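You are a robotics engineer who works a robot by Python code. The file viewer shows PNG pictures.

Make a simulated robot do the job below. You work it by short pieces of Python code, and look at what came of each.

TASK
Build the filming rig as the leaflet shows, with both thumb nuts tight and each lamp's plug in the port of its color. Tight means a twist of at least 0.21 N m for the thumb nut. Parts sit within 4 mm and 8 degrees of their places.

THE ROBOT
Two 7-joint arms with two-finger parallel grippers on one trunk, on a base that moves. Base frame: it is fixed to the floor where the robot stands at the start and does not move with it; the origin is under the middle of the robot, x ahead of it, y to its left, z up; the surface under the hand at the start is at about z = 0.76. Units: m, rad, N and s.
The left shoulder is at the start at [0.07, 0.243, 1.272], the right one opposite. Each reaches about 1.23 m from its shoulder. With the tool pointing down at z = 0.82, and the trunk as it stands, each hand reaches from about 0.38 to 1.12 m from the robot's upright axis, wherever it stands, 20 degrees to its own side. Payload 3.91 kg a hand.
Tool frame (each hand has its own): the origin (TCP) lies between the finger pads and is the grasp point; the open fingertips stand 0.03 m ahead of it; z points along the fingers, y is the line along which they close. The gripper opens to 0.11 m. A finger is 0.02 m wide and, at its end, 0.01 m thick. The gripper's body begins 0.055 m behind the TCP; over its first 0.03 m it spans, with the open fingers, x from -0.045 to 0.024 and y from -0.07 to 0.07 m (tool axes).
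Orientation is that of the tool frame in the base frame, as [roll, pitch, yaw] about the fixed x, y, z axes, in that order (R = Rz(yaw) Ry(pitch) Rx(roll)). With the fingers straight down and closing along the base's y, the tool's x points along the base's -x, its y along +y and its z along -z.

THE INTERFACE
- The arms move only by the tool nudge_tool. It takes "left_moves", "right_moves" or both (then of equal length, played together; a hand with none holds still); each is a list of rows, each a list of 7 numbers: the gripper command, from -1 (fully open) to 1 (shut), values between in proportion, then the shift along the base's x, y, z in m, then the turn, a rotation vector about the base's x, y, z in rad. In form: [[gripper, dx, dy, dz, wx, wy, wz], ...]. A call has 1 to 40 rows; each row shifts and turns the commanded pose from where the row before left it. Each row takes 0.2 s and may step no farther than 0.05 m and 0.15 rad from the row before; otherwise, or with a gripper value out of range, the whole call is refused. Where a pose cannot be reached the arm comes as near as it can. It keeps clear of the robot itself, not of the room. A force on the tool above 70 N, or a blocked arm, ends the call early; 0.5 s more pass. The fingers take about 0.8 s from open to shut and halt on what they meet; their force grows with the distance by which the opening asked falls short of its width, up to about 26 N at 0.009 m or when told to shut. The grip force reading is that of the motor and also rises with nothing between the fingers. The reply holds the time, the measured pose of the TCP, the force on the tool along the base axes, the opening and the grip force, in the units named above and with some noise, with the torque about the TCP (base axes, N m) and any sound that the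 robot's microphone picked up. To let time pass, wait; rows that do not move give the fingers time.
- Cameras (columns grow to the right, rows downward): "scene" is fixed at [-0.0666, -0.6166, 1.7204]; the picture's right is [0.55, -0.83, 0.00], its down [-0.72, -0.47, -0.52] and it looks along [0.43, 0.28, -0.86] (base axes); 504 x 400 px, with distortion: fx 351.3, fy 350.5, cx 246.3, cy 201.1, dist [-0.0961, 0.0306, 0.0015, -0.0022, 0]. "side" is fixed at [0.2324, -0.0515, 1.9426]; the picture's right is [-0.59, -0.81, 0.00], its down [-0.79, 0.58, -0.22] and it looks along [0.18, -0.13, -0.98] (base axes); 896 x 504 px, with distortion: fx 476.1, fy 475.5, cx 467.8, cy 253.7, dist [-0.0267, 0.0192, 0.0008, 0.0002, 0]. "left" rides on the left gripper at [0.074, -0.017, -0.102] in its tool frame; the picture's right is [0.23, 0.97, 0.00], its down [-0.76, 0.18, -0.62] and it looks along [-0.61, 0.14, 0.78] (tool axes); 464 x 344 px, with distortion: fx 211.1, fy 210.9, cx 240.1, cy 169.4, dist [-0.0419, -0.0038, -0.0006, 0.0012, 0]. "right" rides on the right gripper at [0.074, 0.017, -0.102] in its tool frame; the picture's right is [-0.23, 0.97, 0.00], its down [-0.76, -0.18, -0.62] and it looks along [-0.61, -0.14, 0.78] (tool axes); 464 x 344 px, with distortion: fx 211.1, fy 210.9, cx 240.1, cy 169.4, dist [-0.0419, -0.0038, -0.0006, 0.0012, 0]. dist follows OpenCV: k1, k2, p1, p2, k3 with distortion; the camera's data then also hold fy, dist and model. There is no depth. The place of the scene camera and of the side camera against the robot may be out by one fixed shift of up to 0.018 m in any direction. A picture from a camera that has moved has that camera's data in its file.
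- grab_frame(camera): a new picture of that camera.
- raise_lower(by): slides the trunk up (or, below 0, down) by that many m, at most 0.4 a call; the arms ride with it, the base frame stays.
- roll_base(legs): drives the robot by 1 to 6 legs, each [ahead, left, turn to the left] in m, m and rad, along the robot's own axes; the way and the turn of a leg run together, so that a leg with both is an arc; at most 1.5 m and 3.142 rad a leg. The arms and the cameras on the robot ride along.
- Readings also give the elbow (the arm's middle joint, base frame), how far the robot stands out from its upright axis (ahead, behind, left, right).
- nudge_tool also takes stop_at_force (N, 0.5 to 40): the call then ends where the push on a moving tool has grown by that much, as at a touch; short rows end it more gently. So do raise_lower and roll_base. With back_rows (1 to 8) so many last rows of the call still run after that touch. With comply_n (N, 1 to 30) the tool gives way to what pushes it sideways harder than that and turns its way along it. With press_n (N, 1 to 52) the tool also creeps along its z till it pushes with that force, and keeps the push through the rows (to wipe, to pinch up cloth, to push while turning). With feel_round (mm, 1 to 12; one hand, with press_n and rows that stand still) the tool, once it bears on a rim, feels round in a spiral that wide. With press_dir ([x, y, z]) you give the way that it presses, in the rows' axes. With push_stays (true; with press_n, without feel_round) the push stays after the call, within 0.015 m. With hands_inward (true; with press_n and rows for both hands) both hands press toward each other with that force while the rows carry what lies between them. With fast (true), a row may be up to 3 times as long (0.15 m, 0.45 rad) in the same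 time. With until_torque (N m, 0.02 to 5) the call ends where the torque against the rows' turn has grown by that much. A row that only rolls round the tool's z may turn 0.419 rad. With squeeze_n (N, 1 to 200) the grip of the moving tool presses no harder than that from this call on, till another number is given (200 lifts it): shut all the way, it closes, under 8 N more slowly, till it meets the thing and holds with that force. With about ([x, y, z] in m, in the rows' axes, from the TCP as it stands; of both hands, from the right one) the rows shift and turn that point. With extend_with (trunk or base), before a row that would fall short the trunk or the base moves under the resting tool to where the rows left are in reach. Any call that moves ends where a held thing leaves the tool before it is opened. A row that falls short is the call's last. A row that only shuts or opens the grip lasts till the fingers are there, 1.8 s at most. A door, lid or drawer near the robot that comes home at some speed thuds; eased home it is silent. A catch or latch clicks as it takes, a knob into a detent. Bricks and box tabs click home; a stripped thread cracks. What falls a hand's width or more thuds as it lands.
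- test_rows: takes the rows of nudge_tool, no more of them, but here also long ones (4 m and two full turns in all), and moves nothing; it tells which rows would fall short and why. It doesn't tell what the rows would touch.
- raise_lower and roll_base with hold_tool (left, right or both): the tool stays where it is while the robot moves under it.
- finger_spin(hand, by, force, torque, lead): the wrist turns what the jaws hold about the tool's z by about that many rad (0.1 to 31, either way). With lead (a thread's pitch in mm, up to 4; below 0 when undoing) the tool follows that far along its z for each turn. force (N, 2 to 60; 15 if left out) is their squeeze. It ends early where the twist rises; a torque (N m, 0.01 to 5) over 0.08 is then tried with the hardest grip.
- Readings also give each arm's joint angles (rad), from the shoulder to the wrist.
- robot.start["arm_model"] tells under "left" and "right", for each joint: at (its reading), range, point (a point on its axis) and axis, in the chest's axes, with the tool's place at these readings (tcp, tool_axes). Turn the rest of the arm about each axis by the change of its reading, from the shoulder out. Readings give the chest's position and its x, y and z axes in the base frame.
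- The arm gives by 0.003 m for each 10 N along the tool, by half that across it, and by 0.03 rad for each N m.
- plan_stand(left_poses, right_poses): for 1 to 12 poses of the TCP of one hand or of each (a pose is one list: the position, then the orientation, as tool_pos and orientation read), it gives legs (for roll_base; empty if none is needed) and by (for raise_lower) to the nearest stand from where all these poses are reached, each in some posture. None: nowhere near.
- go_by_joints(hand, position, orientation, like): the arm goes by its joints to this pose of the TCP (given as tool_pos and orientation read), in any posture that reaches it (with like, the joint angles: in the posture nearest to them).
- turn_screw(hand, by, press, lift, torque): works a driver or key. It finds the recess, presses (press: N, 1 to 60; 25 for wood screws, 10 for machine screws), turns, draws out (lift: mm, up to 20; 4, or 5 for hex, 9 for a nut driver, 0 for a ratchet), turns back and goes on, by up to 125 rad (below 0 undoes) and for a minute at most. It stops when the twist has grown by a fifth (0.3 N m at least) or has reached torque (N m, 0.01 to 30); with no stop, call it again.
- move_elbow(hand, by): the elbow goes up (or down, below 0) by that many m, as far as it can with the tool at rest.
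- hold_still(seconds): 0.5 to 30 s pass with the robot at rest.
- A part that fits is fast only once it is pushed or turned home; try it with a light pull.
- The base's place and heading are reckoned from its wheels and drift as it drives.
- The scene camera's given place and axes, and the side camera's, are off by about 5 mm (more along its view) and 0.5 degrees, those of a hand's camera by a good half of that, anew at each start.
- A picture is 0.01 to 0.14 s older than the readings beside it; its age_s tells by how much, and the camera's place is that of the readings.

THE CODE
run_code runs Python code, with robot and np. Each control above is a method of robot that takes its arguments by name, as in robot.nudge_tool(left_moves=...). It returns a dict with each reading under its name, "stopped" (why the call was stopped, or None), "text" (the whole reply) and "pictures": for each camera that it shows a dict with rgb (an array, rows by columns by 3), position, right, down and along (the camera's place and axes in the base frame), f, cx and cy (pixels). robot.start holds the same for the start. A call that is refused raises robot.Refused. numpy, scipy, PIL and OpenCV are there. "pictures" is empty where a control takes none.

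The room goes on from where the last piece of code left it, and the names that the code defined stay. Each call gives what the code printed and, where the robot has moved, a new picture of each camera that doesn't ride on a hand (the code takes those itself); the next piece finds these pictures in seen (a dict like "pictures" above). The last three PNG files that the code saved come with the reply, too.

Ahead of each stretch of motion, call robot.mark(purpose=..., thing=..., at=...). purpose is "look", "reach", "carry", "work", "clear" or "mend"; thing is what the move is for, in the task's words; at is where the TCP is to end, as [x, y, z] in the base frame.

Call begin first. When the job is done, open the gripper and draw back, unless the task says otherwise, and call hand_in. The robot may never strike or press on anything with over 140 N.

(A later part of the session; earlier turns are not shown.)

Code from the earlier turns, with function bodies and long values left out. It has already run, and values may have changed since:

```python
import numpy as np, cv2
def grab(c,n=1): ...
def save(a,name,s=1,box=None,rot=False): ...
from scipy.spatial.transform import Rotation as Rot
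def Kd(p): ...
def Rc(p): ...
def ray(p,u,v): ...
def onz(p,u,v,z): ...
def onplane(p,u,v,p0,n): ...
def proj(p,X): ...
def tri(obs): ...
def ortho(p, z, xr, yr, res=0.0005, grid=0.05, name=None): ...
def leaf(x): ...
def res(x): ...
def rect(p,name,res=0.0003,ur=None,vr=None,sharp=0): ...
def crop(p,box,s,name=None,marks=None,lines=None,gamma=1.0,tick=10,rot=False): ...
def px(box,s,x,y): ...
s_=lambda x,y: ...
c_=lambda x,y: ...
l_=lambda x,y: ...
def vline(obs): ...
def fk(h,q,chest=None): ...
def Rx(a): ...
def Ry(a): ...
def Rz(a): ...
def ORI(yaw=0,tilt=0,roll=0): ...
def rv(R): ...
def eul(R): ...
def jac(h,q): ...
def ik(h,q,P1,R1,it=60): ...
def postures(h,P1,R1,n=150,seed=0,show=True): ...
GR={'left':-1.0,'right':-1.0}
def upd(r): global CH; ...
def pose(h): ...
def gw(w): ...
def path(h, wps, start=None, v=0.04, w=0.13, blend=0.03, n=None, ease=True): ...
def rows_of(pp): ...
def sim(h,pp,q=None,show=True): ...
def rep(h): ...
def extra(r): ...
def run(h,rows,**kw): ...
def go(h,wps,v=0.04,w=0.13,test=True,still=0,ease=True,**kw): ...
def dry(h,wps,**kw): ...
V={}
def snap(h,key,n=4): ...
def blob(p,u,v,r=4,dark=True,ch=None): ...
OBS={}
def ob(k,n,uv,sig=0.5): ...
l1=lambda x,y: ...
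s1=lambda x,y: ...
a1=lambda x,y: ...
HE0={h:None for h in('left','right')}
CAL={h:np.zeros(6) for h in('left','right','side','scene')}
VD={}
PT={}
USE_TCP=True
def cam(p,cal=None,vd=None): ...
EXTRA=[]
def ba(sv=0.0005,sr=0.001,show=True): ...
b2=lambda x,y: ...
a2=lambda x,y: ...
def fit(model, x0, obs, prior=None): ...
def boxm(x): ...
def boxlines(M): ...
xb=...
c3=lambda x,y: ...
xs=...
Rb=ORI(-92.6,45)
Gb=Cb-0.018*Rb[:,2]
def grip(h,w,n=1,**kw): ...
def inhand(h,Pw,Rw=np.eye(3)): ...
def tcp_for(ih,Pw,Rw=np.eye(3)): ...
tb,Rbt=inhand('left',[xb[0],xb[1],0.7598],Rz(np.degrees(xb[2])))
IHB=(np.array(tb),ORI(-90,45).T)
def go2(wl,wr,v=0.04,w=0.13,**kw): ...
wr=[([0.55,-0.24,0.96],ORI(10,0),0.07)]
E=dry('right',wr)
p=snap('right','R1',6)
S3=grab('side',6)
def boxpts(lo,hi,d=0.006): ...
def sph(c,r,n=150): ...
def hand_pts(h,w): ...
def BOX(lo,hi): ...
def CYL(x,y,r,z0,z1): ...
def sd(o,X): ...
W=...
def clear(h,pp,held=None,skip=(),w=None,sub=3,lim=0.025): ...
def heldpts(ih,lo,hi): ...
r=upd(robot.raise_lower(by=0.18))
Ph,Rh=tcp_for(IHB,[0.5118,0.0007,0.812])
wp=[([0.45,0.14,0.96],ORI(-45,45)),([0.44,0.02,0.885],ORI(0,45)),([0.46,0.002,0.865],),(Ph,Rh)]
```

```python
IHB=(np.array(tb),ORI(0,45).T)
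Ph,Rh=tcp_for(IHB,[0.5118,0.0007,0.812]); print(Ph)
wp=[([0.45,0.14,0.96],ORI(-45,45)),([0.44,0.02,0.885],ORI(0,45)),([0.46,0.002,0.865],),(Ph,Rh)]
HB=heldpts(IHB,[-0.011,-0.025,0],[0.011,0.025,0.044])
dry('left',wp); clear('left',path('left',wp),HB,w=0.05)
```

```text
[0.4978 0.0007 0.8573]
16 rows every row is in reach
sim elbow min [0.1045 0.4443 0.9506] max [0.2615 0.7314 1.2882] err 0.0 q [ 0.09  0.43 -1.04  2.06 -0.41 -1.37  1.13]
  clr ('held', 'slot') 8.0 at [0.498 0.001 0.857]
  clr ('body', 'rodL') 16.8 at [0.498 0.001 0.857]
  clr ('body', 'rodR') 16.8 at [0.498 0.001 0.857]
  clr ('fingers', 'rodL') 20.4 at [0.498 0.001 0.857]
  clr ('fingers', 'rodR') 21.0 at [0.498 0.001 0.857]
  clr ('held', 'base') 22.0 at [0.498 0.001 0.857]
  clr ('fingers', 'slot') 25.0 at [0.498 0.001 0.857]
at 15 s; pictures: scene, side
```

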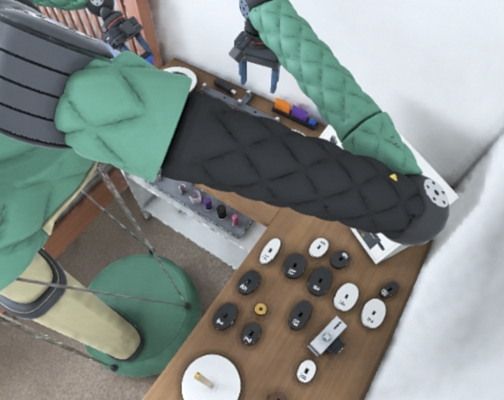

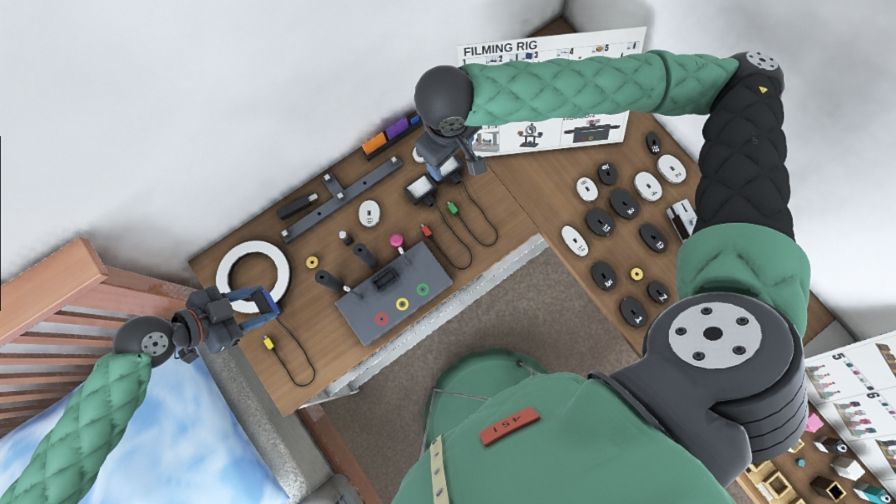

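```python
go('left',wp,v=0.035,w=0.11)
p=snap('left','L5')
def held_box(h,ih,lo,hi,key=None):
    P,R=V[key]['tcp'] if key else pose(h)
    return {(i,j,k):P+R@(ih[0]+ih[1]@np.array([(lo[0],0,hi[0])[i+1],(lo[1],0,hi[1])[j+1],(lo[2],hi[2])[k]])) for i in(-1,1) for j in(-1,1) for k in(0,1)}
crop(cam('L5'),(100,0,380,200),5,'a.png',gamma=0.75,tick=20,lines=boxlines(boxm(xs))+boxlines(held_box('left',IHB,[-0.011,-0.025,0],[0.011,0.025,0.044])),marks=[PT[n] for n in('portR','portY','portG','rodLb')]);
```

```text
>> left joints allow a turn about the tool's z of: [5.585, -1.745]
left t 19.5 P [ 0.4962 -0.0013  0.8579] z [ 0.705  0.002 -0.709] y [0.    1.    0.003] F [-0.9, 0.8, -0.4] T [0.03, 0.02, 0.01] w 0.0497 gf 26.2
   q [0.079, 0.438, -1.033, 2.08, -0.415, -1.374, 1.126] el [0.1275, 0.4411, 0.9515] chest [0.0077, -0.0041, 1.451]
at 19 s; pictures: scene, side, a.png
```

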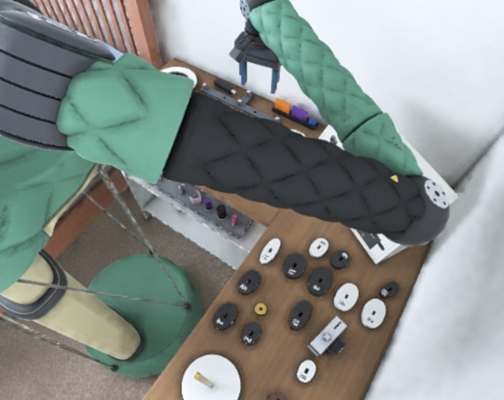

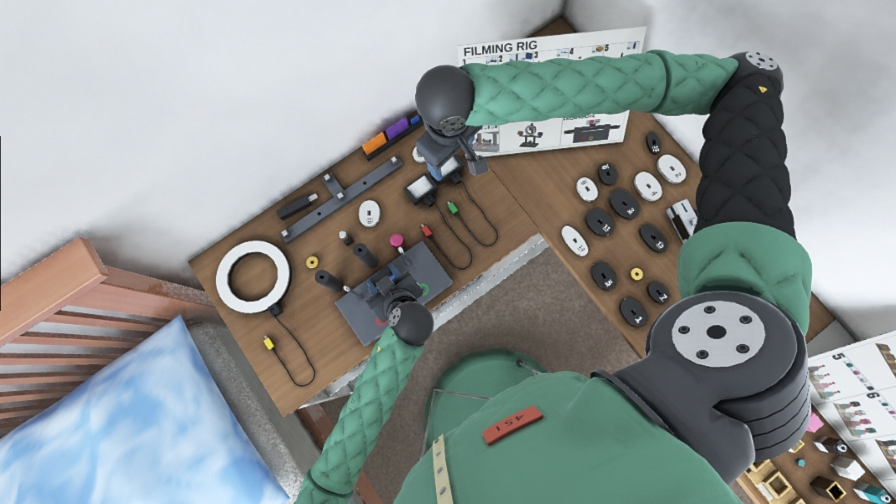

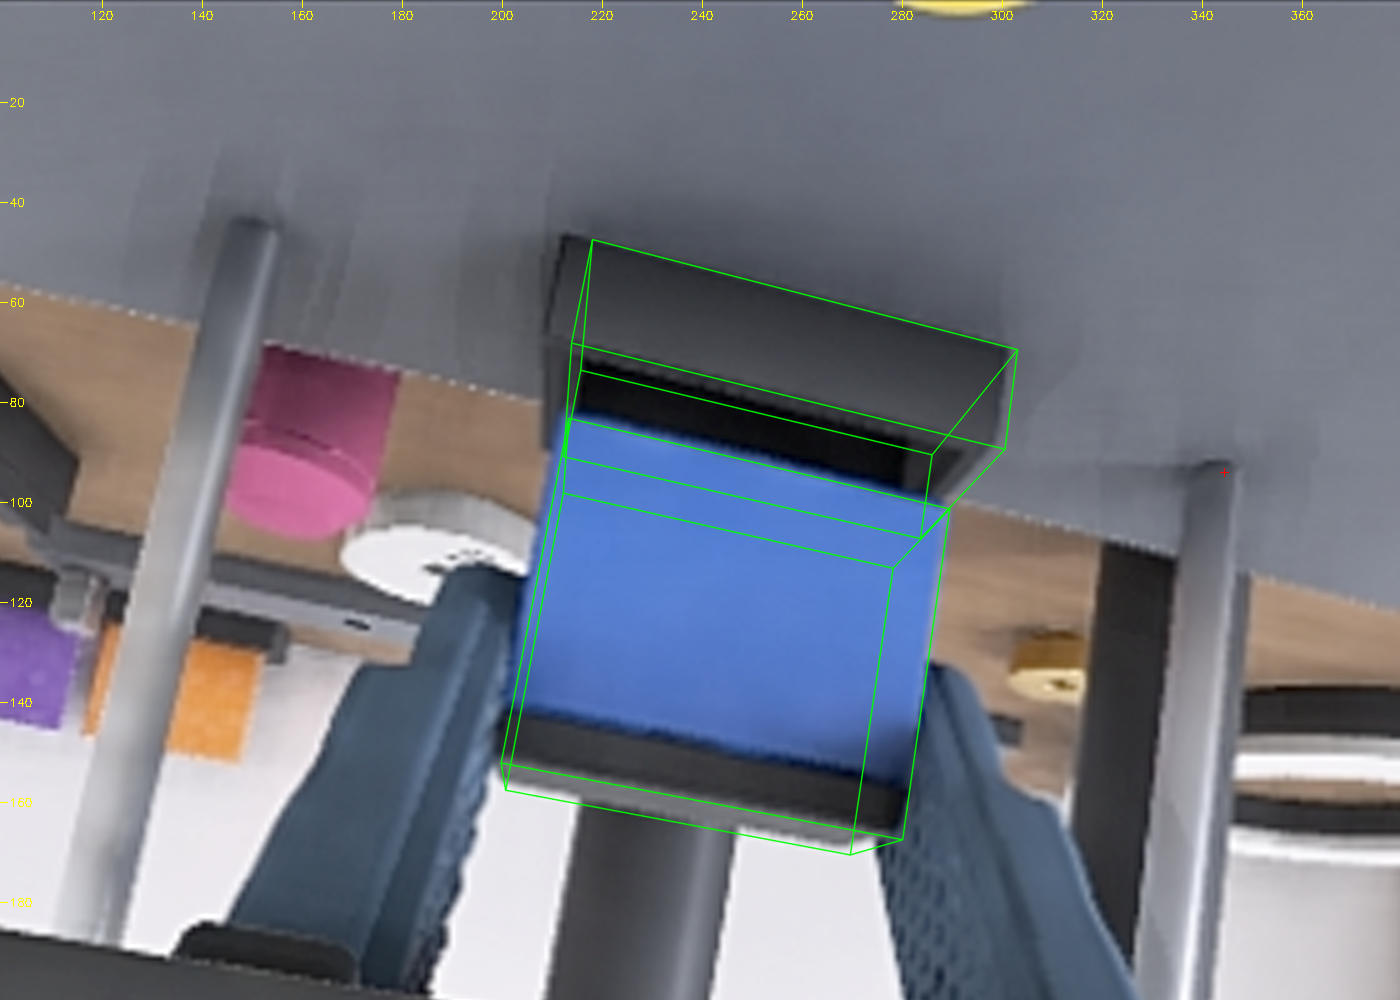

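```python
f5=lambda x,y:px((100,0),5,x,y)
ob('L5','rodLb',f5(1214,470),0.7); ob('L5','rodRb',f5(256,226),0.7); ob('L1','rodRb',a1(160,1012),0.8); ob('L5','nut1',f5(1063,683),0.4); ob('L5','holeR',f5(357,624),0.4); ob('L5','pegR',f5(72,626),0.6)
ob('L5','sA',f5(1013,349),0.5); ob('L1','sA',c3(345,185),0.5); ob('L2','sA',b2(616,641),0.5)
ob('L5','sBt',f5(545,336),0.6); ob('L1','sBt',c3(125,665),0.7); ob('L2','sBt',b2(572,755),0.7)
f3=lambda x,y:px((120,0),5,x,y)
ob('L3','rodLb',f3(355,711),0.7); ob('L3','b4',f3(463,655),0.8); ob('L3','nut1',f3(968,716),0.5); ob('L3','holeL',f3(1127,820),0.5)
R1=V['R1']; r1=lambda x,y:px((0,0),3,x,y); r0=lambda x,y:px((330,0),5,x,y)
ob('R1','d12',blob(R1,*r1(674,560),6),0.3); ob('R1','d10',blob(R1,*r1(1057,469),5),0.4); ob('R1','pegR',r1(819,601),0.4); ob('R1','pegL',r1(1355,576),0.5); ob('R1','rodRb',r1(1178,126),0.8); ob('R1','b3',r1(1003,210),1.0)
ob('R0','pegR',r0(461,673),0.4)
for k,uv in(('R0',r0(385,160)),('R1',r1(722,317)),('S0',s_(1030,506)[1:])): ob(k,'pinG',uv,0.7)
for k,uv in(('R0',(350-78/4-.5,240-583/4-.5)),('S0',(445+105/5-.4,15+717/5-.4)),('C0',px((100,40),6,1208,722))): ob(k,'lbl',uv,0.8)
for k,uv in(('R0',(350-1133/4-.5,240-903/4-.5)),('S0',(445+890/5-.4,15+635/5-.4))): ob(k,'lbr',uv,0.8)
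EXTRA.append(lambda X,c,v:[(X['rodRb'][0]-X['rodR'][0])/0.0005,(X['rodRb'][1]-X['rodR'][1])/0.0005,(X['rodRb'][2]-X['portR'][2])/0.001,(X['sA'][2]-X['portR'][2])/0.0005,(X['rodL'][2]-X['rodR'][2])/0.0005])
ba()
c=cam('L5'); P,R=c['tcpc']; xf=(P+R@tb)[0]-0.011
bl,br=[onplane(c,*f5(*q),[xf,0,0],[1,0,0]) for q in((562,413),(948,507))]; print('bat',bl,br,(bl+br)/2,P)
sl,sr=[onplane(c,*f5(*q),[PT['sA'][0],0,0],[1,0,0]) for q in((545,336),(1003,448))]; print('slot',sl,sr,(sl+sr)/2)
sl,sr=[onplane(c,*f5(*q),[PT['sA'][0],0,0],[1,0,0]) for q in((562,233),(1013,349))]; print('slot',sl,sr,(sl+sr)/2)
```

```text
cost 80.1 dof 136
left [-2.   0.1  3.3  2.6 -6.7 -1.1] +- [0.8 0.8 1.2 1.7 1.9 2.2]
right [ 1.1 -3.3  1.9 -0.  -2.   1. ] +- [1.4 1.6 1.5 2.7 3.3 2.5]
side [ 7.2  2.4 -7.8  2.1  1.2 -4.6] +- [3.2 3.3 3.7 2.6 2.6 2.3]
scene [ 7.5  8.8 -6.6  1.4 -3.4  3.9] +- [3.9 4.3 4.5 3.1 2.9 2.8]
L0 [ 0.  -0.4  0.6 -0.2 -0.3 -0. ]
L1 [ 0.3  0.1  0.1 -0.  -0.4 -0.1]
L2 [ 0.1  0.  -0.2  0.   0.2  0. ]
L3 [-0.9 -0.2 -0.3  0.2  0.5 -0.3]
L5 [ 0.3  0.9 -0.   0.2 -0.   0.3]
R0 [ 0.2 -0.   0.1  0.1 -0.3 -0.2]
R1 [-0.2 -0.1 -0.2 -0.   0.1  0.2]
tubeL [0.5801 0.1065 0.8893] [0.5 0.5 1. ]
tubeR [0.5809 0.0035 0.8893] [0.6 0.7 1. ]
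nut1 [0.6643 0.1234 0.7734] [0.5 0.6 0.8]
pegR [ 0.7607 -0.1951  0.792 ] [1.  1.1 1.1]
pegB [ 0.8234 -0.03    0.7917] [1.5 1.  2. ]
pegC [ 0.7614 -0.0299  0.7917] [1.3 0.9 2. ]
pegL [0.7614 0.1361 0.792 ] [0.9 0.7 1.1]
holeL [0.7614 0.0401 0.772 ] [0.8 0.7 1. ]
holeR [ 0.7607 -0.0996  0.772 ] [0.9 1.  1. ]
d10 [ 0.6868 -0.0635  0.7702] [0.8 0.8 1.1]
d12 [ 0.7423 -0.2832  0.7699] [1.2 1.4 1.4]
portR [0.4409 0.061  0.7898] [0.8 0.7 0.8]
portY [0.4411 0.001  0.7898] [0.8 0.8 0.8]
portG [ 0.4407 -0.0592  0.7898] [0.9 0.9 0.9]
rodL [0.5128 0.0703 0.9475] [0.7 0.7 1.3]
rodR [ 0.5127 -0.0702  0.9476] [1.  0.9 1.4]
b1 [0.4148 0.1292 0.7886] [0.9 0.9 1.1]
b2 [ 0.4136 -0.1292  0.795 ] [1.4 1.3 2.9]
b3 [ 0.5414 -0.129   0.7862] [1.1 1.1 1.8]
b4 [0.5418 0.1285 0.787 ] [0.8 0.9 1.2]
rodLb [0.5127 0.0703 0.7897] [0.7 0.7 0.9]
rodRb [ 0.5124 -0.0704  0.7893] [0.9 0.9 1. ]
sA [0.4974 0.0299 0.79  ] [0.8 0.7 0.8]
sBt [ 0.4982 -0.0291  0.8034] [1.1 0.8 1. ]
pinG [ 0.5886 -0.2444  0.7675] [1.3 1.4 2.3]
lbl [ 0.6613 -0.3535  0.7636] [2.3 1.9 4.1]
lbr [ 0.4519 -0.7229  0.7555] [2.1 5.9 8.4]
C0 rms 0.16 []
L0 rms 0.14 []
L1 rms 0.4 [('rodLb', [-0.1, 1.0]), ('rodRb', [1.4, -0.4])]
L2 rms 0.34 [('b4', [0.5, -1.1])]
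L3 rms 0.85 [('b4', [-1.0, 1.8])]
L5 rms 0.29 []
R0 rms 0.11 []
R1 rms 0.47 [('rodRb', [-0.8, -1.2])]
S0 rms 0.34 [('b4', [0.1, -1.3])]
S1 rms 0.1 []
bat [ 0.4993 -0.0255  0.8123] [0.4993 0.0247 0.8128] [ 0.4993 -0.0004  0.8126] [ 0.4965 -0.0004  0.8579]
slot [ 0.4974 -0.0291  0.8041] [0.4974 0.0303 0.8041] [0.4974 0.0006 0.8041]
slot [ 0.4974 -0.0296  0.7901] [0.4974 0.0299 0.7901] [0.4974 0.0002 0.7901]
at 19 s; pictures: none, as the robot has not moved
```

```python
def rel(h,d,n=1,rot=(0,0,0),g=None): return [[GR[h] if g is None else gw(g)]+[float(x)/n for x in d]+[float(x)/n for x in rot]]*n
P,R=pose('left'); dr=rv(ORI(0,45)@R.T)
run('left',rel('left',[0.0027,0.0008,-0.004],2,dr)+rel('left',[0,0,-0.021],6),stop_at_force=7)
p=snap('left','L6'); crop(cam('L6'),(100,0,380,200),4,'a.png',gamma=0.75,tick=20);
```

```text
STOPPED: stopped in row 8 (left hand): the force on the tool changed by as much as was asked; the commanded pose now lies on the row's line, as far along as the tool got
  >> left joints allow a turn about the tool's z of: [5.585, -1.745] | stopped in row 8 (left hand): the force on the tool changed by as much as was asked; the commanded pose now lies on the row's line, as far along as the tool got
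left t 21.5 P [ 0.5011 -0.0012  0.839 ] z [ 0.705  0.003 -0.709] y [-0.002  1.     0.002] F [-1.6, 0.5, -5.2] T [0.04, 0.15, 0.03] w 0.0497 gf 26.5
   q [0.07, 0.436, -1.028, 2.046, -0.422, -1.337, 1.14] el [0.1236, 0.4401, 0.9505] chest [0.0081, -0.004, 1.4508]
at 22 s; pictures: scene, side, a.png
```

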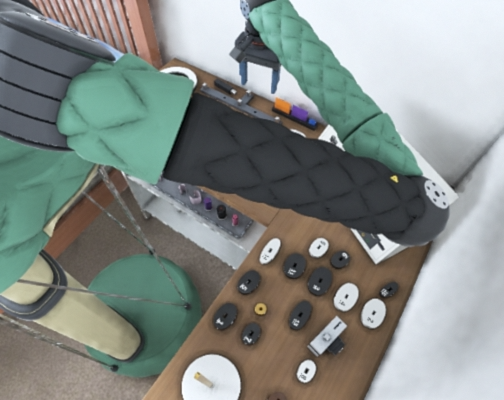

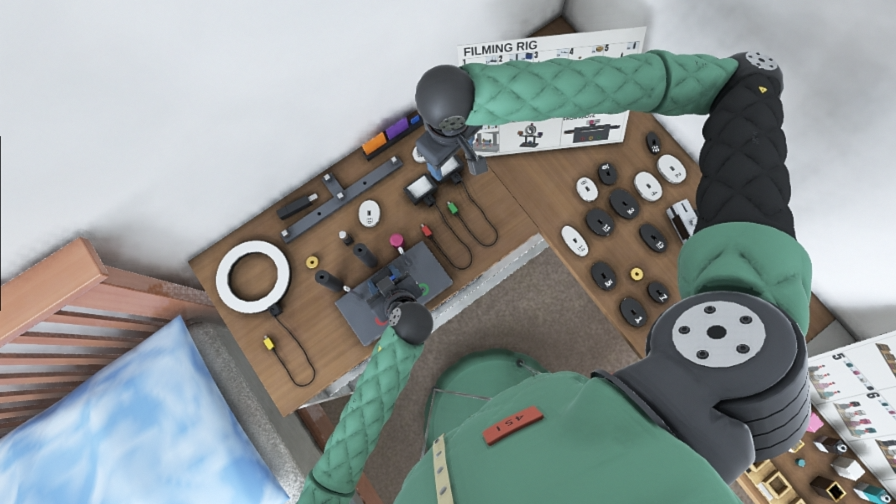

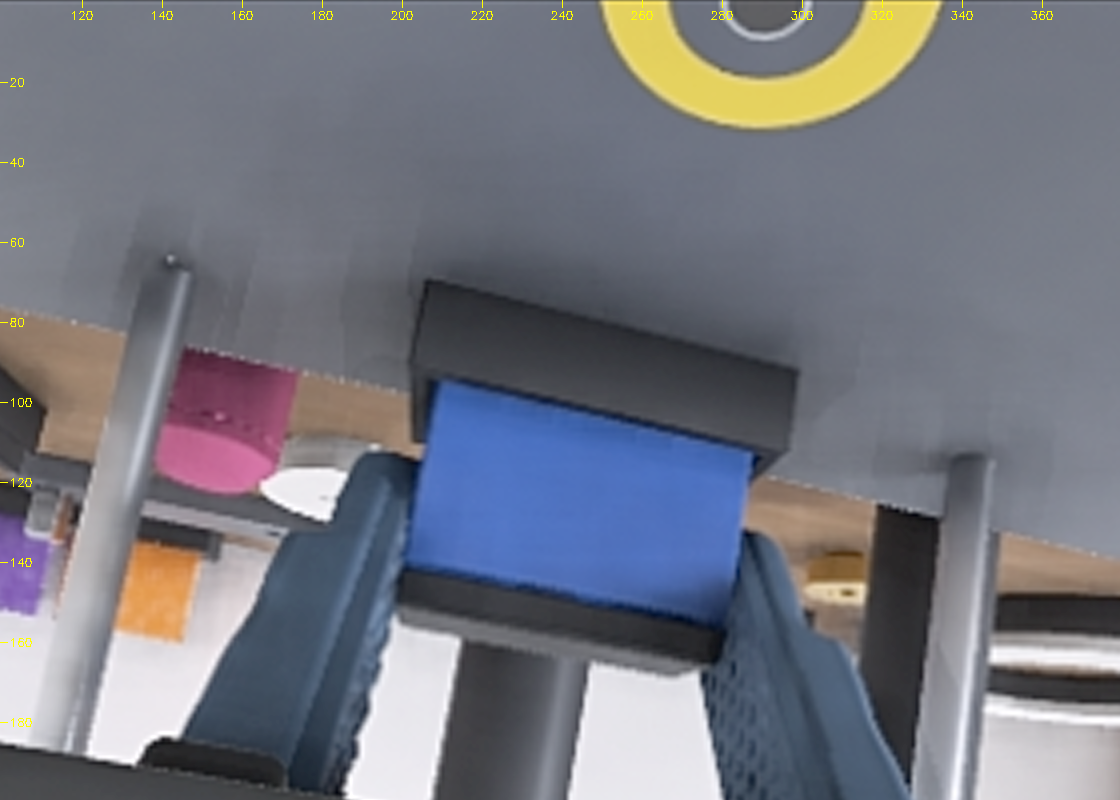

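```python
robot.mark(purpose='work',thing='battery',at=[0.5,0,0.835])
run('left',rel('left',[0,0,-0.010],5)+rel('left',[0,0,0],2),stop_at_force=22)
p=snap('left','L7'); crop(cam('L7'),(100,0,380,200),4,'a.png',gamma=0.75,tick=20);
```

```text
>> left joints allow a turn about the tool's z of: [5.585, -1.745] | heard: snap
left t 23.1 P [0.4992 0.0007 0.8359] z [ 0.71   0.    -0.704] y [0. 1. 0.] F [-1.5, 1.9, 9.8] T [0.11, -0.04, 0.11] w 0.0497 gf 26.4
   q [0.065, 0.435, -1.028, 2.035, -0.435, -1.323, 1.147] el [0.1198, 0.441, 0.9495] chest [0.0068, -0.0019, 1.4519]
at 23 s; pictures: scene, side, a.png
```

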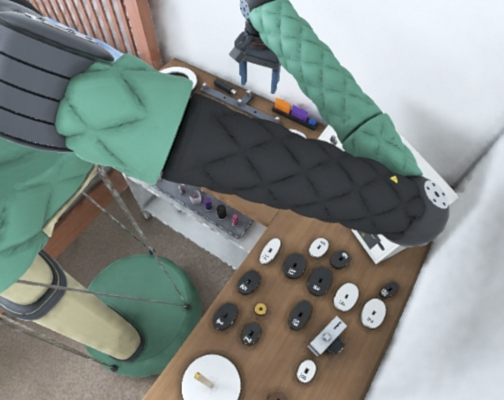

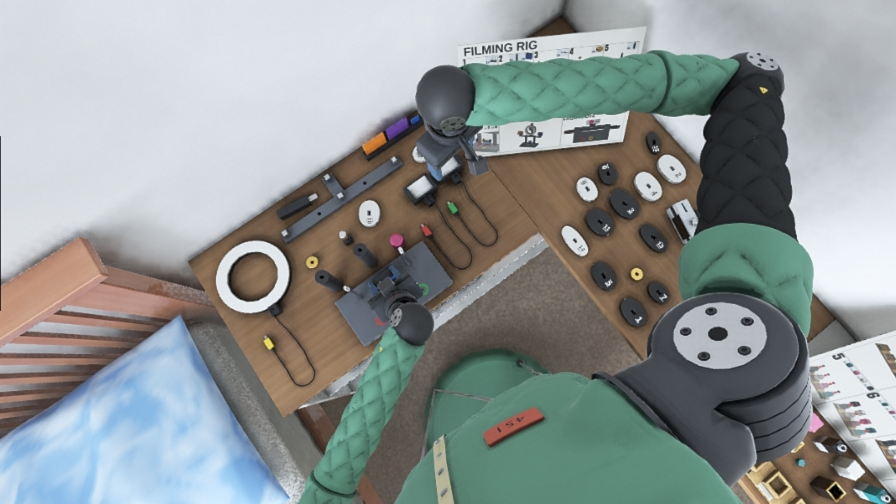

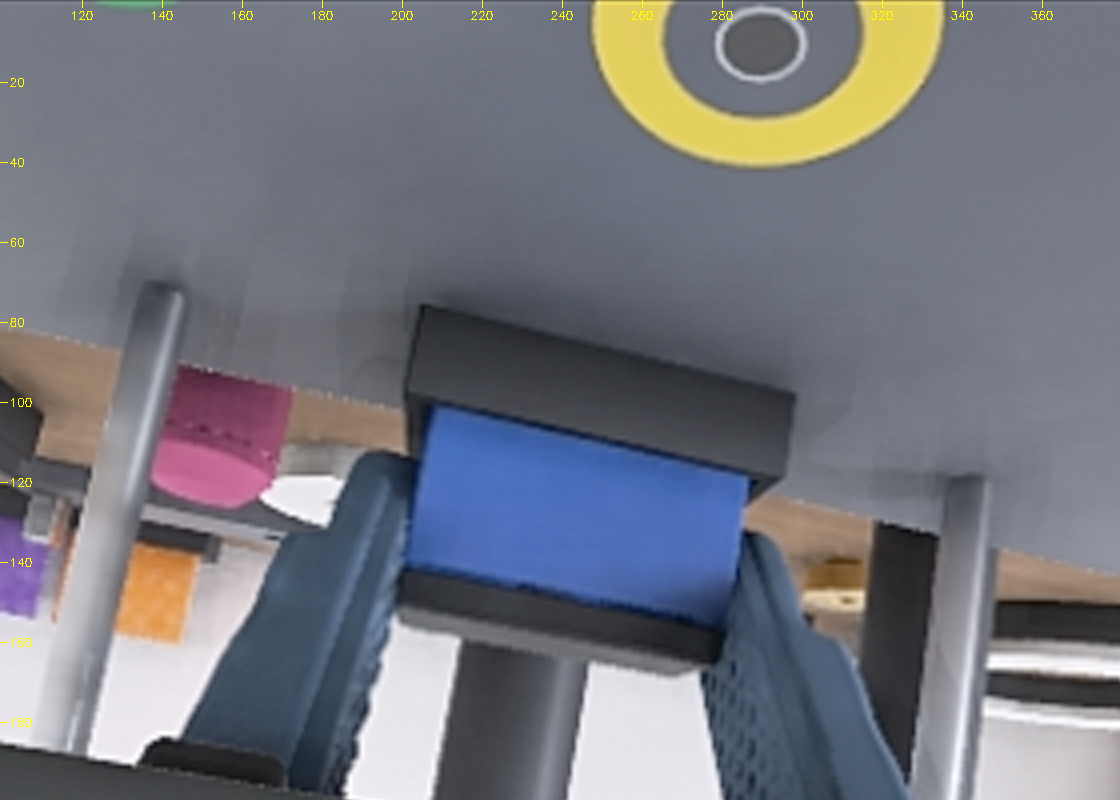

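```python
for k in V:
    p=V[k]
    if 'tcp' in p: P,R=p['tcp']; print(k,P,(R.T@(p['position']-P)*1e3).round(1),(rv(HE0[p['hand']][1].T@Rc(p)@R)*1e3).round(1),p['age_s'])
run('left',rel('left',[0,0,0.006],3)+rel('left',[0,0,0],2),stop_at_force=15)
```

```text
L0 [0.6397 0.0368 1.0095] [  73.1  -16.8 -103.5] [-0. -0. -0.] 0.105
R0 [ 0.5833 -0.4886  1.0211] [  73.3   16.4 -101.9] [-0.  0.  0.] 0.105
L1 [0.5    0.1285 1.0099] [  75.5  -16.1 -102.8] [ 0.1 -0.1 -1.3] 0.135
L2 [0.4822 0.2209 0.8521] [  73.1  -17.8 -101.1] [-0.3 -0.9 -0.3] 0.11
L3 [0.5707 0.2434 0.8318] [  74.   -17.7 -102.6] [-2.4 -4.1  0.1] 0.125
L4 [0.5702 0.2222 0.8051] [  73.3  -17.6 -103. ] [-0.8 -1.   0.2] 0.107
R1 [ 0.5493 -0.2371  0.9573] [  72.9   16.6 -102.8] [-0.5 -1.2  1. ] 0.105
L5 [ 0.4962 -0.0013  0.8579] [  72.6  -17.5 -102.8] [-0.4 -2.3  0.6] 0.116
L6 [ 0.5011 -0.0012  0.839 ] [  73.3  -15.4 -104.9] [-1.9 -2.7 -2. ] 0.131
L7 [0.4992 0.0007 0.8359] [  73.8  -18.4 -101.8] [ 1.1 -0.6  1.3] 0.129
  >> left joints allow a turn about the tool's z of: [5.585, -1.745]
left t 24.3 P [0.4994 0.0007 0.836 ] z [ 0.706  0.005 -0.708] y [-0.004  1.     0.003] F [1.2, 1.3, -6.8] T [0.07, 0.07, 0.03] w 0.0497 gf 26.0
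   q [0.065, 0.433, -1.026, 2.037, -0.431, -1.328, 1.143] el [0.1198, 0.441, 0.9495] chest [0.0089, -0.0019, 1.4512]
at 24 s; pictures: scene, side
```

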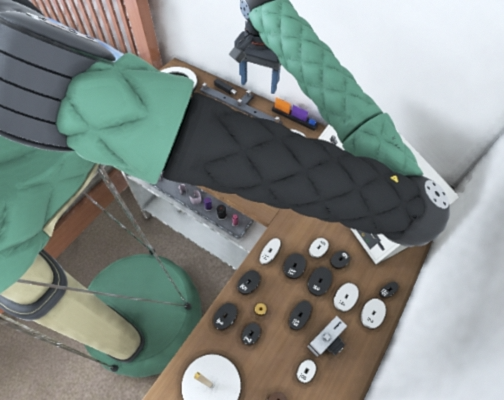

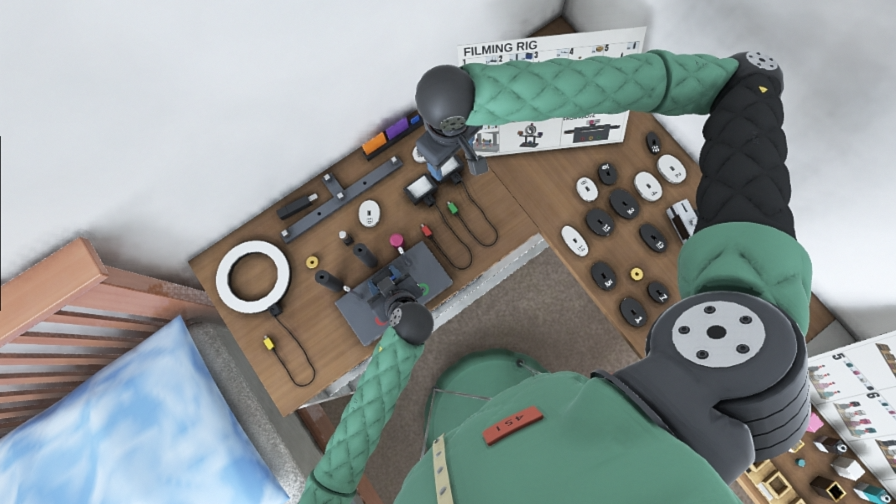

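```python
import time
def cam(p,cal=None,vd=None):
    if isinstance(p,str): p=V[p]
    h=p['hand']; c=(cal or CAL)[h]; q=dict(p)
    if h in('side','scene'):
        q['position']=p['position']+c[:3]; M=Rc(p)@Rot.from_rotvec(c[3:]).as_matrix().T
    else:
        t,M0=HE0[h]
        if USE_TCP: P,R=p['tcp']
        else:
            if 'tcp2' not in p:
                R=Rot.from_matrix(Rc(p).T@M0).as_matrix(); p['tcp2']=(p['position']-R@t,R)
            P,R=p['tcp2']
        d=(vd if vd is not None else VD).get(p.get('key'),np.zeros(6))
        R=Rot.from_rotvec(d[3:]).as_matrix()@R; P=P+d[:3]
        q['position']=P+R@(t+c[:3]); M=M0@Rot.from_rotvec(c[3:]).as_matrix().T@R.T; q['tcpc']=(P,R)
    q['right'],q['down'],q['along']=M; return q
HE0['left']=(np.array([0.0736,-0.0172,-0.1023]),HE0['left'][1]); HE0['right']=(np.array([0.0736,0.0172,-0.1023]),HE0['right'][1])
for n in('b1','b2','b3','b4'): OBS.pop(n)
USE_TCP=True; ba(sv=0.0003,sr=0.0007,show=False)
USE_TCP=False; ba(sv=0.0003,sr=0.0007,show=False)
for i in range(3):
    p=robot.grab_frame(camera='left')['pictures']['left']; print(p['position'],p['along'],p['age_s']); time.sleep(0.5)
```

```text
cost 66.2 dof 118
left [-1.5  0.5  3.7  2.8 -7.  -0.6] +- [0.7 0.8 1.1 1.7 1.9 2.1]
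right [ 1.3 -3.3  2.6 -0.7 -1.2  1.4] +- [1.4 1.5 1.4 2.7 3.3 2.5]
side [ 7.2  2.  -8.3  2.8  1.2 -5.1] +- [3.2 3.3 3.4 2.7 2.6 2.2]
scene [ 7.5  8.5 -7.7  2.7 -3.3  3.3] +- [3.9 4.3 4.4 3.1 3.  2.8]
C0 rms 0.14 []
L0 rms 0.17 []
L1 rms 0.41 [('rodLb', [-0.1, 1.1]), ('rodRb', [1.4, -0.4])]
L2 rms 0.16 []
L3 rms 0.61 [('nut1', [-1.1, -0.8])]
L5 rms 0.35 []
R0 rms 0.12 []
R1 rms 0.53 [('rodRb', [-1.0, -1.5])]
S0 rms 0.17 []
S1 rms 0.1 []
cost 70.9 dof 118
left [-1.5  0.6  0.7  2.  -6.8  0.3] +- [0.7 0.8 1.1 1.7 1.9 2.1]
right [ 2.  -3.9  0.4 -1.6 -2.5  2.2] +- [1.4 1.5 1.4 2.7 3.4 2.5]
side [ 5.7  2.5 -0.7  3.1  1.1 -6.6] +- [3.2 3.4 3.4 2.6 2.6 2.3]
scene [ 4.4  6.4 -0.4  2.3 -2.7  2.5] +- [3.9 4.3 4.4 3.1 3.  2.8]
C0 rms 0.14 []
L0 rms 0.15 []
L1 rms 0.38 [('rodRb', [1.2, -0.1]), ('sBt', [-0.1, 1.0])]
L2 rms 0.26 []
L3 rms 0.44 []
L5 rms 0.44 []
R0 rms 0.18 []
R1 rms 0.63 [('rodRb', [-1.0, -1.9])]
S0 rms 0.29 []
S1 rms 0.09 []
[ 0.3753 -0.0172  0.8563] [ 0.9817  0.1435 -0.1248] 0.128
[ 0.3753 -0.0172  0.8563] [ 0.9817  0.1435 -0.1248] 0.128
[ 0.3753 -0.0172  0.8563] [ 0.9817  0.1435 -0.1248] 0.128
at 24 s; pictures: none, as the robot has not moved
```

```python
f6=lambda x,y:px((100,0),4,x,y)
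def corner(p,uv,w=3):
    g=cv2.cvtColor(p['rgb'],cv2.COLOR_RGB2GRAY).astype(np.float32)
    c=cv2.cornerSubPix(g,np.array([[uv]],np.float32),(w,w),(-1,-1),(3,40,0.01))[0,0]
    return tuple(c) if np.hypot(*(c-uv))<1.5 else uv
for k,f,d in(('L5',f5,dict(sA=(1013,349),sB=(562,233))),('L6',f6,dict(sA=(799,370),sB=(426,279),nut1=(847,592),rodLb=(973,461),rodRb=(171,266))),('L7',f6,dict(sA=(796,394),sB=(421,304),nut1=(847,600),rodLb=(968,482),rodRb=(164,289),portY=(761,44)))):
    for n,xy in d.items():
        uv=f(*xy)
        if n in('sA','sB'): u2=corner(V[k],uv); print(k,n,uv,u2); uv=u2
        ob(k,n,uv,0.25 if n in('sA','sB','portY') else 0.6)
for u in(True,False):
    USE_TCP=u; ba(sv=0.0007,sr=0.001,show=False)
    for k in VD: print(k,(VD[k]*1e3).round(1))
```

```text
L5 sA (302.2, 69.4) (np.float32(301.5459), np.float32(69.431404))
L5 sB (212.0, 46.2) (np.float32(212.27917), np.float32(45.957664))
L6 sA (299.375, 92.125) (np.float32(299.61438), np.float32(92.29006))
L6 sB (206.125, 69.375) (np.float32(206.03874), np.float32(69.05606))
L7 sA (298.625, 98.125) (np.float32(298.9631), np.float32(98.51045))
L7 sB (204.875, 75.625) (np.float32(204.6433), np.float32(75.29419))
cost 63.9 dof 139
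left [-1.8  0.8  3.6  3.5 -6.5 -1.4] +- [0.8 0.8 1.2 1.6 1.8 2.3]
right [ 0.8 -3.5  1.8  0.2 -1.4  0.4] +- [1.5 1.7 1.5 2.7 3.3 2.5]
side [ 8.3  2.5 -7.2  1.7  2.  -3.7] +- [3.2 3.3 4.  2.6 2.6 2.3]
scene [ 8.7  7.7 -6.3  1.8 -3.   5. ] +- [4.  4.4 4.7 3.1 3.  2.8]
C0 rms 0.13 []
L0 rms 0.13 []
L1 rms 0.43 [('rodLb', [-0.1, 0.9]), ('rodRb', [1.6, -0.6])]
L2 rms 0.18 []
L3 rms 0.4 []
L5 rms 0.19 []
L6 rms 0.19 []
L7 rms 0.18 []
R0 rms 0.09 []
R1 rms 0.42 [('rodRb', [-0.8, -1.2])]
S0 rms 0.15 []
S1 rms 0.1 []
L0 [ 0.  -0.7  0.9 -0.  -0.2  0.2]
L1 [ 0.2  0.   0.2 -0.2 -0.3 -0. ]
L2 [-0.  -0.  -0.1  0.   0.1 -0. ]
L3 [-0.9 -0.3 -0.7  0.1  0.3 -0.2]
L5 [ 0.6  0.8 -0.2  0.2 -0.1  0.1]
R0 [ 0.3 -0.1  0.2  0.  -0.2 -0.1]
R1 [-0.4 -0.2 -0.3 -0.   0.1  0.2]
L6 [-0.7  1.3  0.5  0.1  0.1 -0.2]
L7 [ 0.6 -0.5 -0.3 -0.2  0.  -0.1]
cost 64.3 dof 139
left [-1.9  1.   2.3  3.4 -6.7 -1. ] +- [0.9 0.8 1.2 1.6 1.8 2.3]
right [ 1.3 -3.7  0.7 -0.6 -1.8  0.7] +- [1.5 1.7 1.5 2.8 3.3 2.6]
side [ 7.5  2.9 -2.7  1.7  2.1 -4.3] +- [3.2 3.3 3.9 2.6 2.6 2.3]
scene [ 6.9  6.2 -2.2  1.6 -2.6  4.8] +- [4.1 4.4 4.7 3.1 3.  2.8]
C0 rms 0.13 []
L0 rms 0.13 []
L1 rms 0.41 [('rodRb', [1.5, -0.4])]
L2 rms 0.25 []
L3 rms 0.42 []
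L5 rms 0.21 []
L6 rms 0.21 []
L7 rms 0.23 []
R0 rms 0.13 []
R1 rms 0.46 [('rodRb', [-0.8, -1.3])]
S0 rms 0.23 []
S1 rms 0.09 []
L0 [-0.5 -0.9  0.3 -0.1  0.2  0.1]
L1 [-0.5 -0.8  0.1 -0.5 -0.   0. ]
L2 [ 0.4  0.9  0.1  0.  -0.   0.2]
L3 [-0.3 -0.3  0.1 -0.1  0.1  0. ]
L5 [ 0.2  1.2 -0.5  0.3 -0.1  0.1]
R0 [ 0.4 -0.1  0.3  0.  -0.2 -0.2]
R1 [-0.5 -0.2 -0.3  0.1  0.1  0.1]
L6 [ 0.3 -0.1 -0.6 -0.2 -0.  -0.1]
L7 [ 0.3  0.6  0.5 -0.   0.1 -0.3]
at 24 s; pictures: none, as the robot has not moved
```

```python
def cam(p,cal=None,vd=None):
    if isinstance(p,str): p=V[p]
    h=p['hand']; c=(cal or CAL)[h]; q=dict(p)
    if h in('side','scene'):
        q['position']=p['position']+c[:3]; M=Rc(p)@Rot.from_rotvec(c[3:]).as_matrix().T
    else:
        t,M0=HE0[h]
        if 'tcp3' not in p:
            R=Rot.from_matrix(Rc(p).T@M0).as_matrix(); P=p['position']-R@t; P1,R1_=p['tcp']
            p['tcp3']=((P+P1)/2,Rot.from_rotvec(rv(R@R1_.T)/2).as_matrix()@R1_)
        P,R=p['tcp3']
        d=(vd if vd is not None else VD).get(p.get('key'),np.zeros(6))
        R=Rot.from_rotvec(d[3:]).as_matrix()@R; P=P+d[:3]
        q['position']=P+R@(t+c[:3]); M=M0@Rot.from_rotvec(c[3:]).as_matrix().T@R.T; q['tcpc']=(P,R)
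    q['right'],q['down'],q['along']=M; return q
ba(sv=0.0005,sr=0.0007)
W['bat']=BOX([0.501,-0.025,0.79],[0.524,0.026,0.834])
P,R=pose('left')
wp=[(P-0.002*R[:,2],None,0.066),([0.455,0.003,0.885],ORI(0,43)),([0.46,0.05,0.99],ORI(0,20),0.055),([0.52,0.09,1.005],ORI(0,5)),([0.58,0.1065,0.98],ORI(0,0)),([0.58,0.1065,0.945],)]
dry('left',wp); clear('left',path('left',wp))
```

```text
cost 63.8 dof 139
left [-1.9  1.   2.7  3.8 -6.5 -0.7] +- [0.8 0.8 1.1 1.6 1.7 2.2]
right [ 1.2 -3.7  1.4 -0.5 -1.7  0.9] +- [1.4 1.6 1.4 2.7 3.3 2.5]
side [ 8.   2.6 -4.5  1.9  2.3 -4.4] +- [3.1 3.3 3.6 2.6 2.6 2.2]
scene [ 7.6  6.7 -4.   1.9 -2.7  4.6] +- [3.9 4.3 4.5 3.1 3.  2.8]
L0 [-0.2 -0.8  0.3 -0.1 -0.   0.1]
L1 [-0.1 -0.3  0.1 -0.2 -0.1 -0. ]
L2 [ 0.2  0.3 -0.1  0.  -0.   0.1]
L3 [-0.5 -0.2 -0.3  0.   0.1 -0.1]
L5 [ 0.3  0.8 -0.2  0.2 -0.   0.1]
L6 [-0.2  0.4 -0.  -0.   0.  -0.1]
L7 [ 0.4 -0.1  0.2 -0.1  0.  -0.1]
R0 [ 0.3 -0.1  0.2  0.  -0.2 -0.1]
R1 [-0.3 -0.1 -0.2 -0.   0.1  0.1]
tubeL [0.5804 0.1069 0.8902] [0.5 0.5 0.9]
tubeR [0.5812 0.0038 0.8901] [0.5 0.6 0.9]
nut1 [0.6644 0.1237 0.774 ] [0.5 0.5 0.8]
pegR [ 0.7613 -0.1954  0.7926] [0.9 1.1 1. ]
pegB [ 0.824  -0.03    0.7922] [1.5 0.9 2. ]
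pegC [ 0.762  -0.0299  0.7922] [1.3 0.9 2. ]
pegL [0.7619 0.1364 0.7925] [0.9 0.7 1. ]
holeL [0.762  0.0403 0.7722] [0.7 0.7 0.9]
holeR [ 0.7612 -0.0997  0.7723] [0.9 0.9 0.9]
d10 [ 0.6872 -0.0636  0.7706] [0.7 0.8 1.1]
d12 [ 0.7427 -0.2836  0.7707] [1.2 1.3 1.3]
portR [0.441  0.0612 0.7903] [0.7 0.7 0.7]
portY [0.441  0.0007 0.7901] [0.8 0.7 0.7]
portG [ 0.4407 -0.0593  0.7902] [0.9 0.9 0.8]
rodL [0.5131 0.0706 0.9484] [0.7 0.7 1.3]
rodR [ 0.513  -0.0703  0.9485] [0.9 0.9 1.3]
rodLb [0.513  0.0708 0.7904] [0.7 0.7 0.8]
rodRb [ 0.5127 -0.0705  0.7896] [0.9 0.8 0.8]
sA [0.4978 0.03   0.7906] [0.7 0.6 0.8]
sBt [ 0.4983 -0.0288  0.8041] [1.1 0.8 0.9]
pinG [ 0.5891 -0.2448  0.7681] [1.2 1.4 2.2]
lbl [ 0.6616 -0.3541  0.7644] [2.2 1.8 4.1]
lbr [ 0.452  -0.7248  0.7543] [2.  6.  8.6]
sB [ 0.4978 -0.0292  0.7903] [1.9 0.7 1.3]
C0 rms 0.13 []
L0 rms 0.14 []
L1 rms 0.41 [('rodLb', [-0.1, 0.9]), ('rodRb', [1.5, -0.4])]
L2 rms 0.22 []
L3 rms 0.45 []
L5 rms 0.23 []
L6 rms 0.17 []
L7 rms 0.19 []
R0 rms 0.15 []
R1 rms 0.47 [('rodRb', [-0.9, -1.3])]
S0 rms 0.22 []
S1 rms 0.1 []
11 rows every row is in reach
sim elbow min [0.1109 0.4295 0.9492] max [0.2616 0.4608 0.9921] err 0.0008 q [ 0.32  0.45 -0.71  2.02  0.59 -1.93  0.87]
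  clr ('fingers', 'bat') 6.3 at [0.481 0.002 0.856]
  clr ('fingers', 'slot') 8.4 at [0.496 0.001 0.84 ]
  clr ('fingers', 'rodL') 12.2 at [0.496 0.001 0.84 ]
  clr ('fingers', 'rodR') 13.2 at [0.496 0.001 0.84 ]
  clr ('body', 'rodR') 18.2 at [0.496 0.001 0.84 ]
  clr ('body', 'rodL') 18.7 at [0.496 0.001 0.84 ]
  clr ('fingers', 'base') 21.4 at [0.496 0.001 0.84 ]
at 24 s; pictures: scene, side
```

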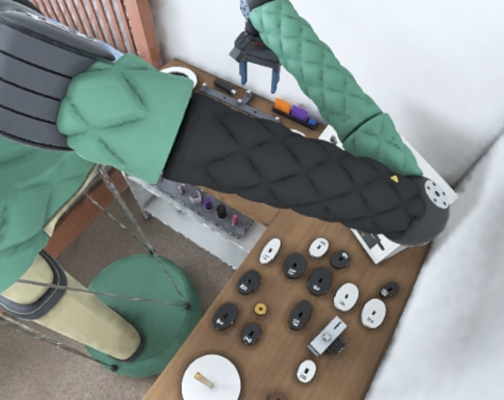

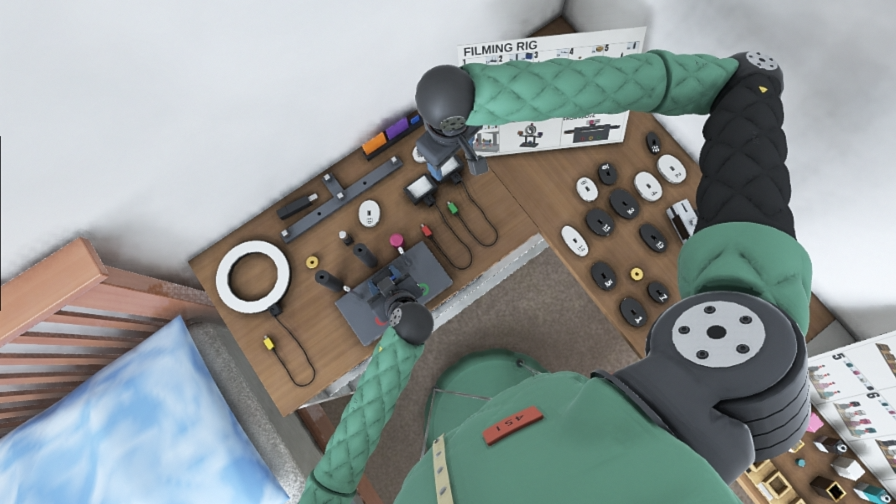

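```python
def release_go(h,wopen,wps,v=0.04,w=0.13,pre=None,**kw):
    g0=GR[h]; GR[h]=gw(wopen); rows=(pre or [])+[[gw(wopen),0,0,0,0,0,0]]+rows_of(path(h,wps,v=v,w=w)); GR[h]=g0
    t=robot.test_rows(**{h+'_moves':rows})
    if 'every row is in reach' not in t['text']: print('NOT RUN:',t['text']); return None
    return run(h,rows,**kw)
robot.mark(purpose='clear',thing='battery',at=[0.455,0.003,0.885])
release_go('left',0.066,wp[1:3],v=0.035)
robot.mark(purpose='reach',thing='left spacer tube',at=[0.58,0.107,0.885])
go('left',wp[3:],still=1)
p=snap('left','L8'); crop(cam('L8'),(60,0,400,220),4,'a.png',gamma=0.75,tick=20,marks=list(PT.values()));
```

```text
>> left joints allow a turn about the tool's z of: [5.411, -1.571]
left t 27.4 P [0.4608 0.0499 0.9919] z [ 0.346 -0.002 -0.938] y [ 0.001  1.    -0.001] F [0.8, 0.3, 0.0] T [0.0, -0.01, 0.0] w 0.0548 gf 0.1
   q [0.115, 0.417, -0.815, 2.365, 0.101, -1.89, 0.922] el [0.1538, 0.4343, 0.9529] chest [0.0085, -0.002, 1.4515]
  >> left joints allow a turn about the tool's z of: [4.363, -2.269]
left t 29.2 P [0.5818 0.1059 0.9448] z [ 0.     0.001 -1.   ] y [0.002 1.    0.001] F [0.6, 0.0, -0.2] T [0.03, 0.01, 0.02] w 0.0548 gf 0.0
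   q [0.456, 0.578, -0.888, 2.042, 0.731, -1.817, 1.023] el [0.2978, 0.5123, 1.0419] chest [0.0104, -0.0023, 1.452]
at 29 s; pictures: scene, side, a.png
```

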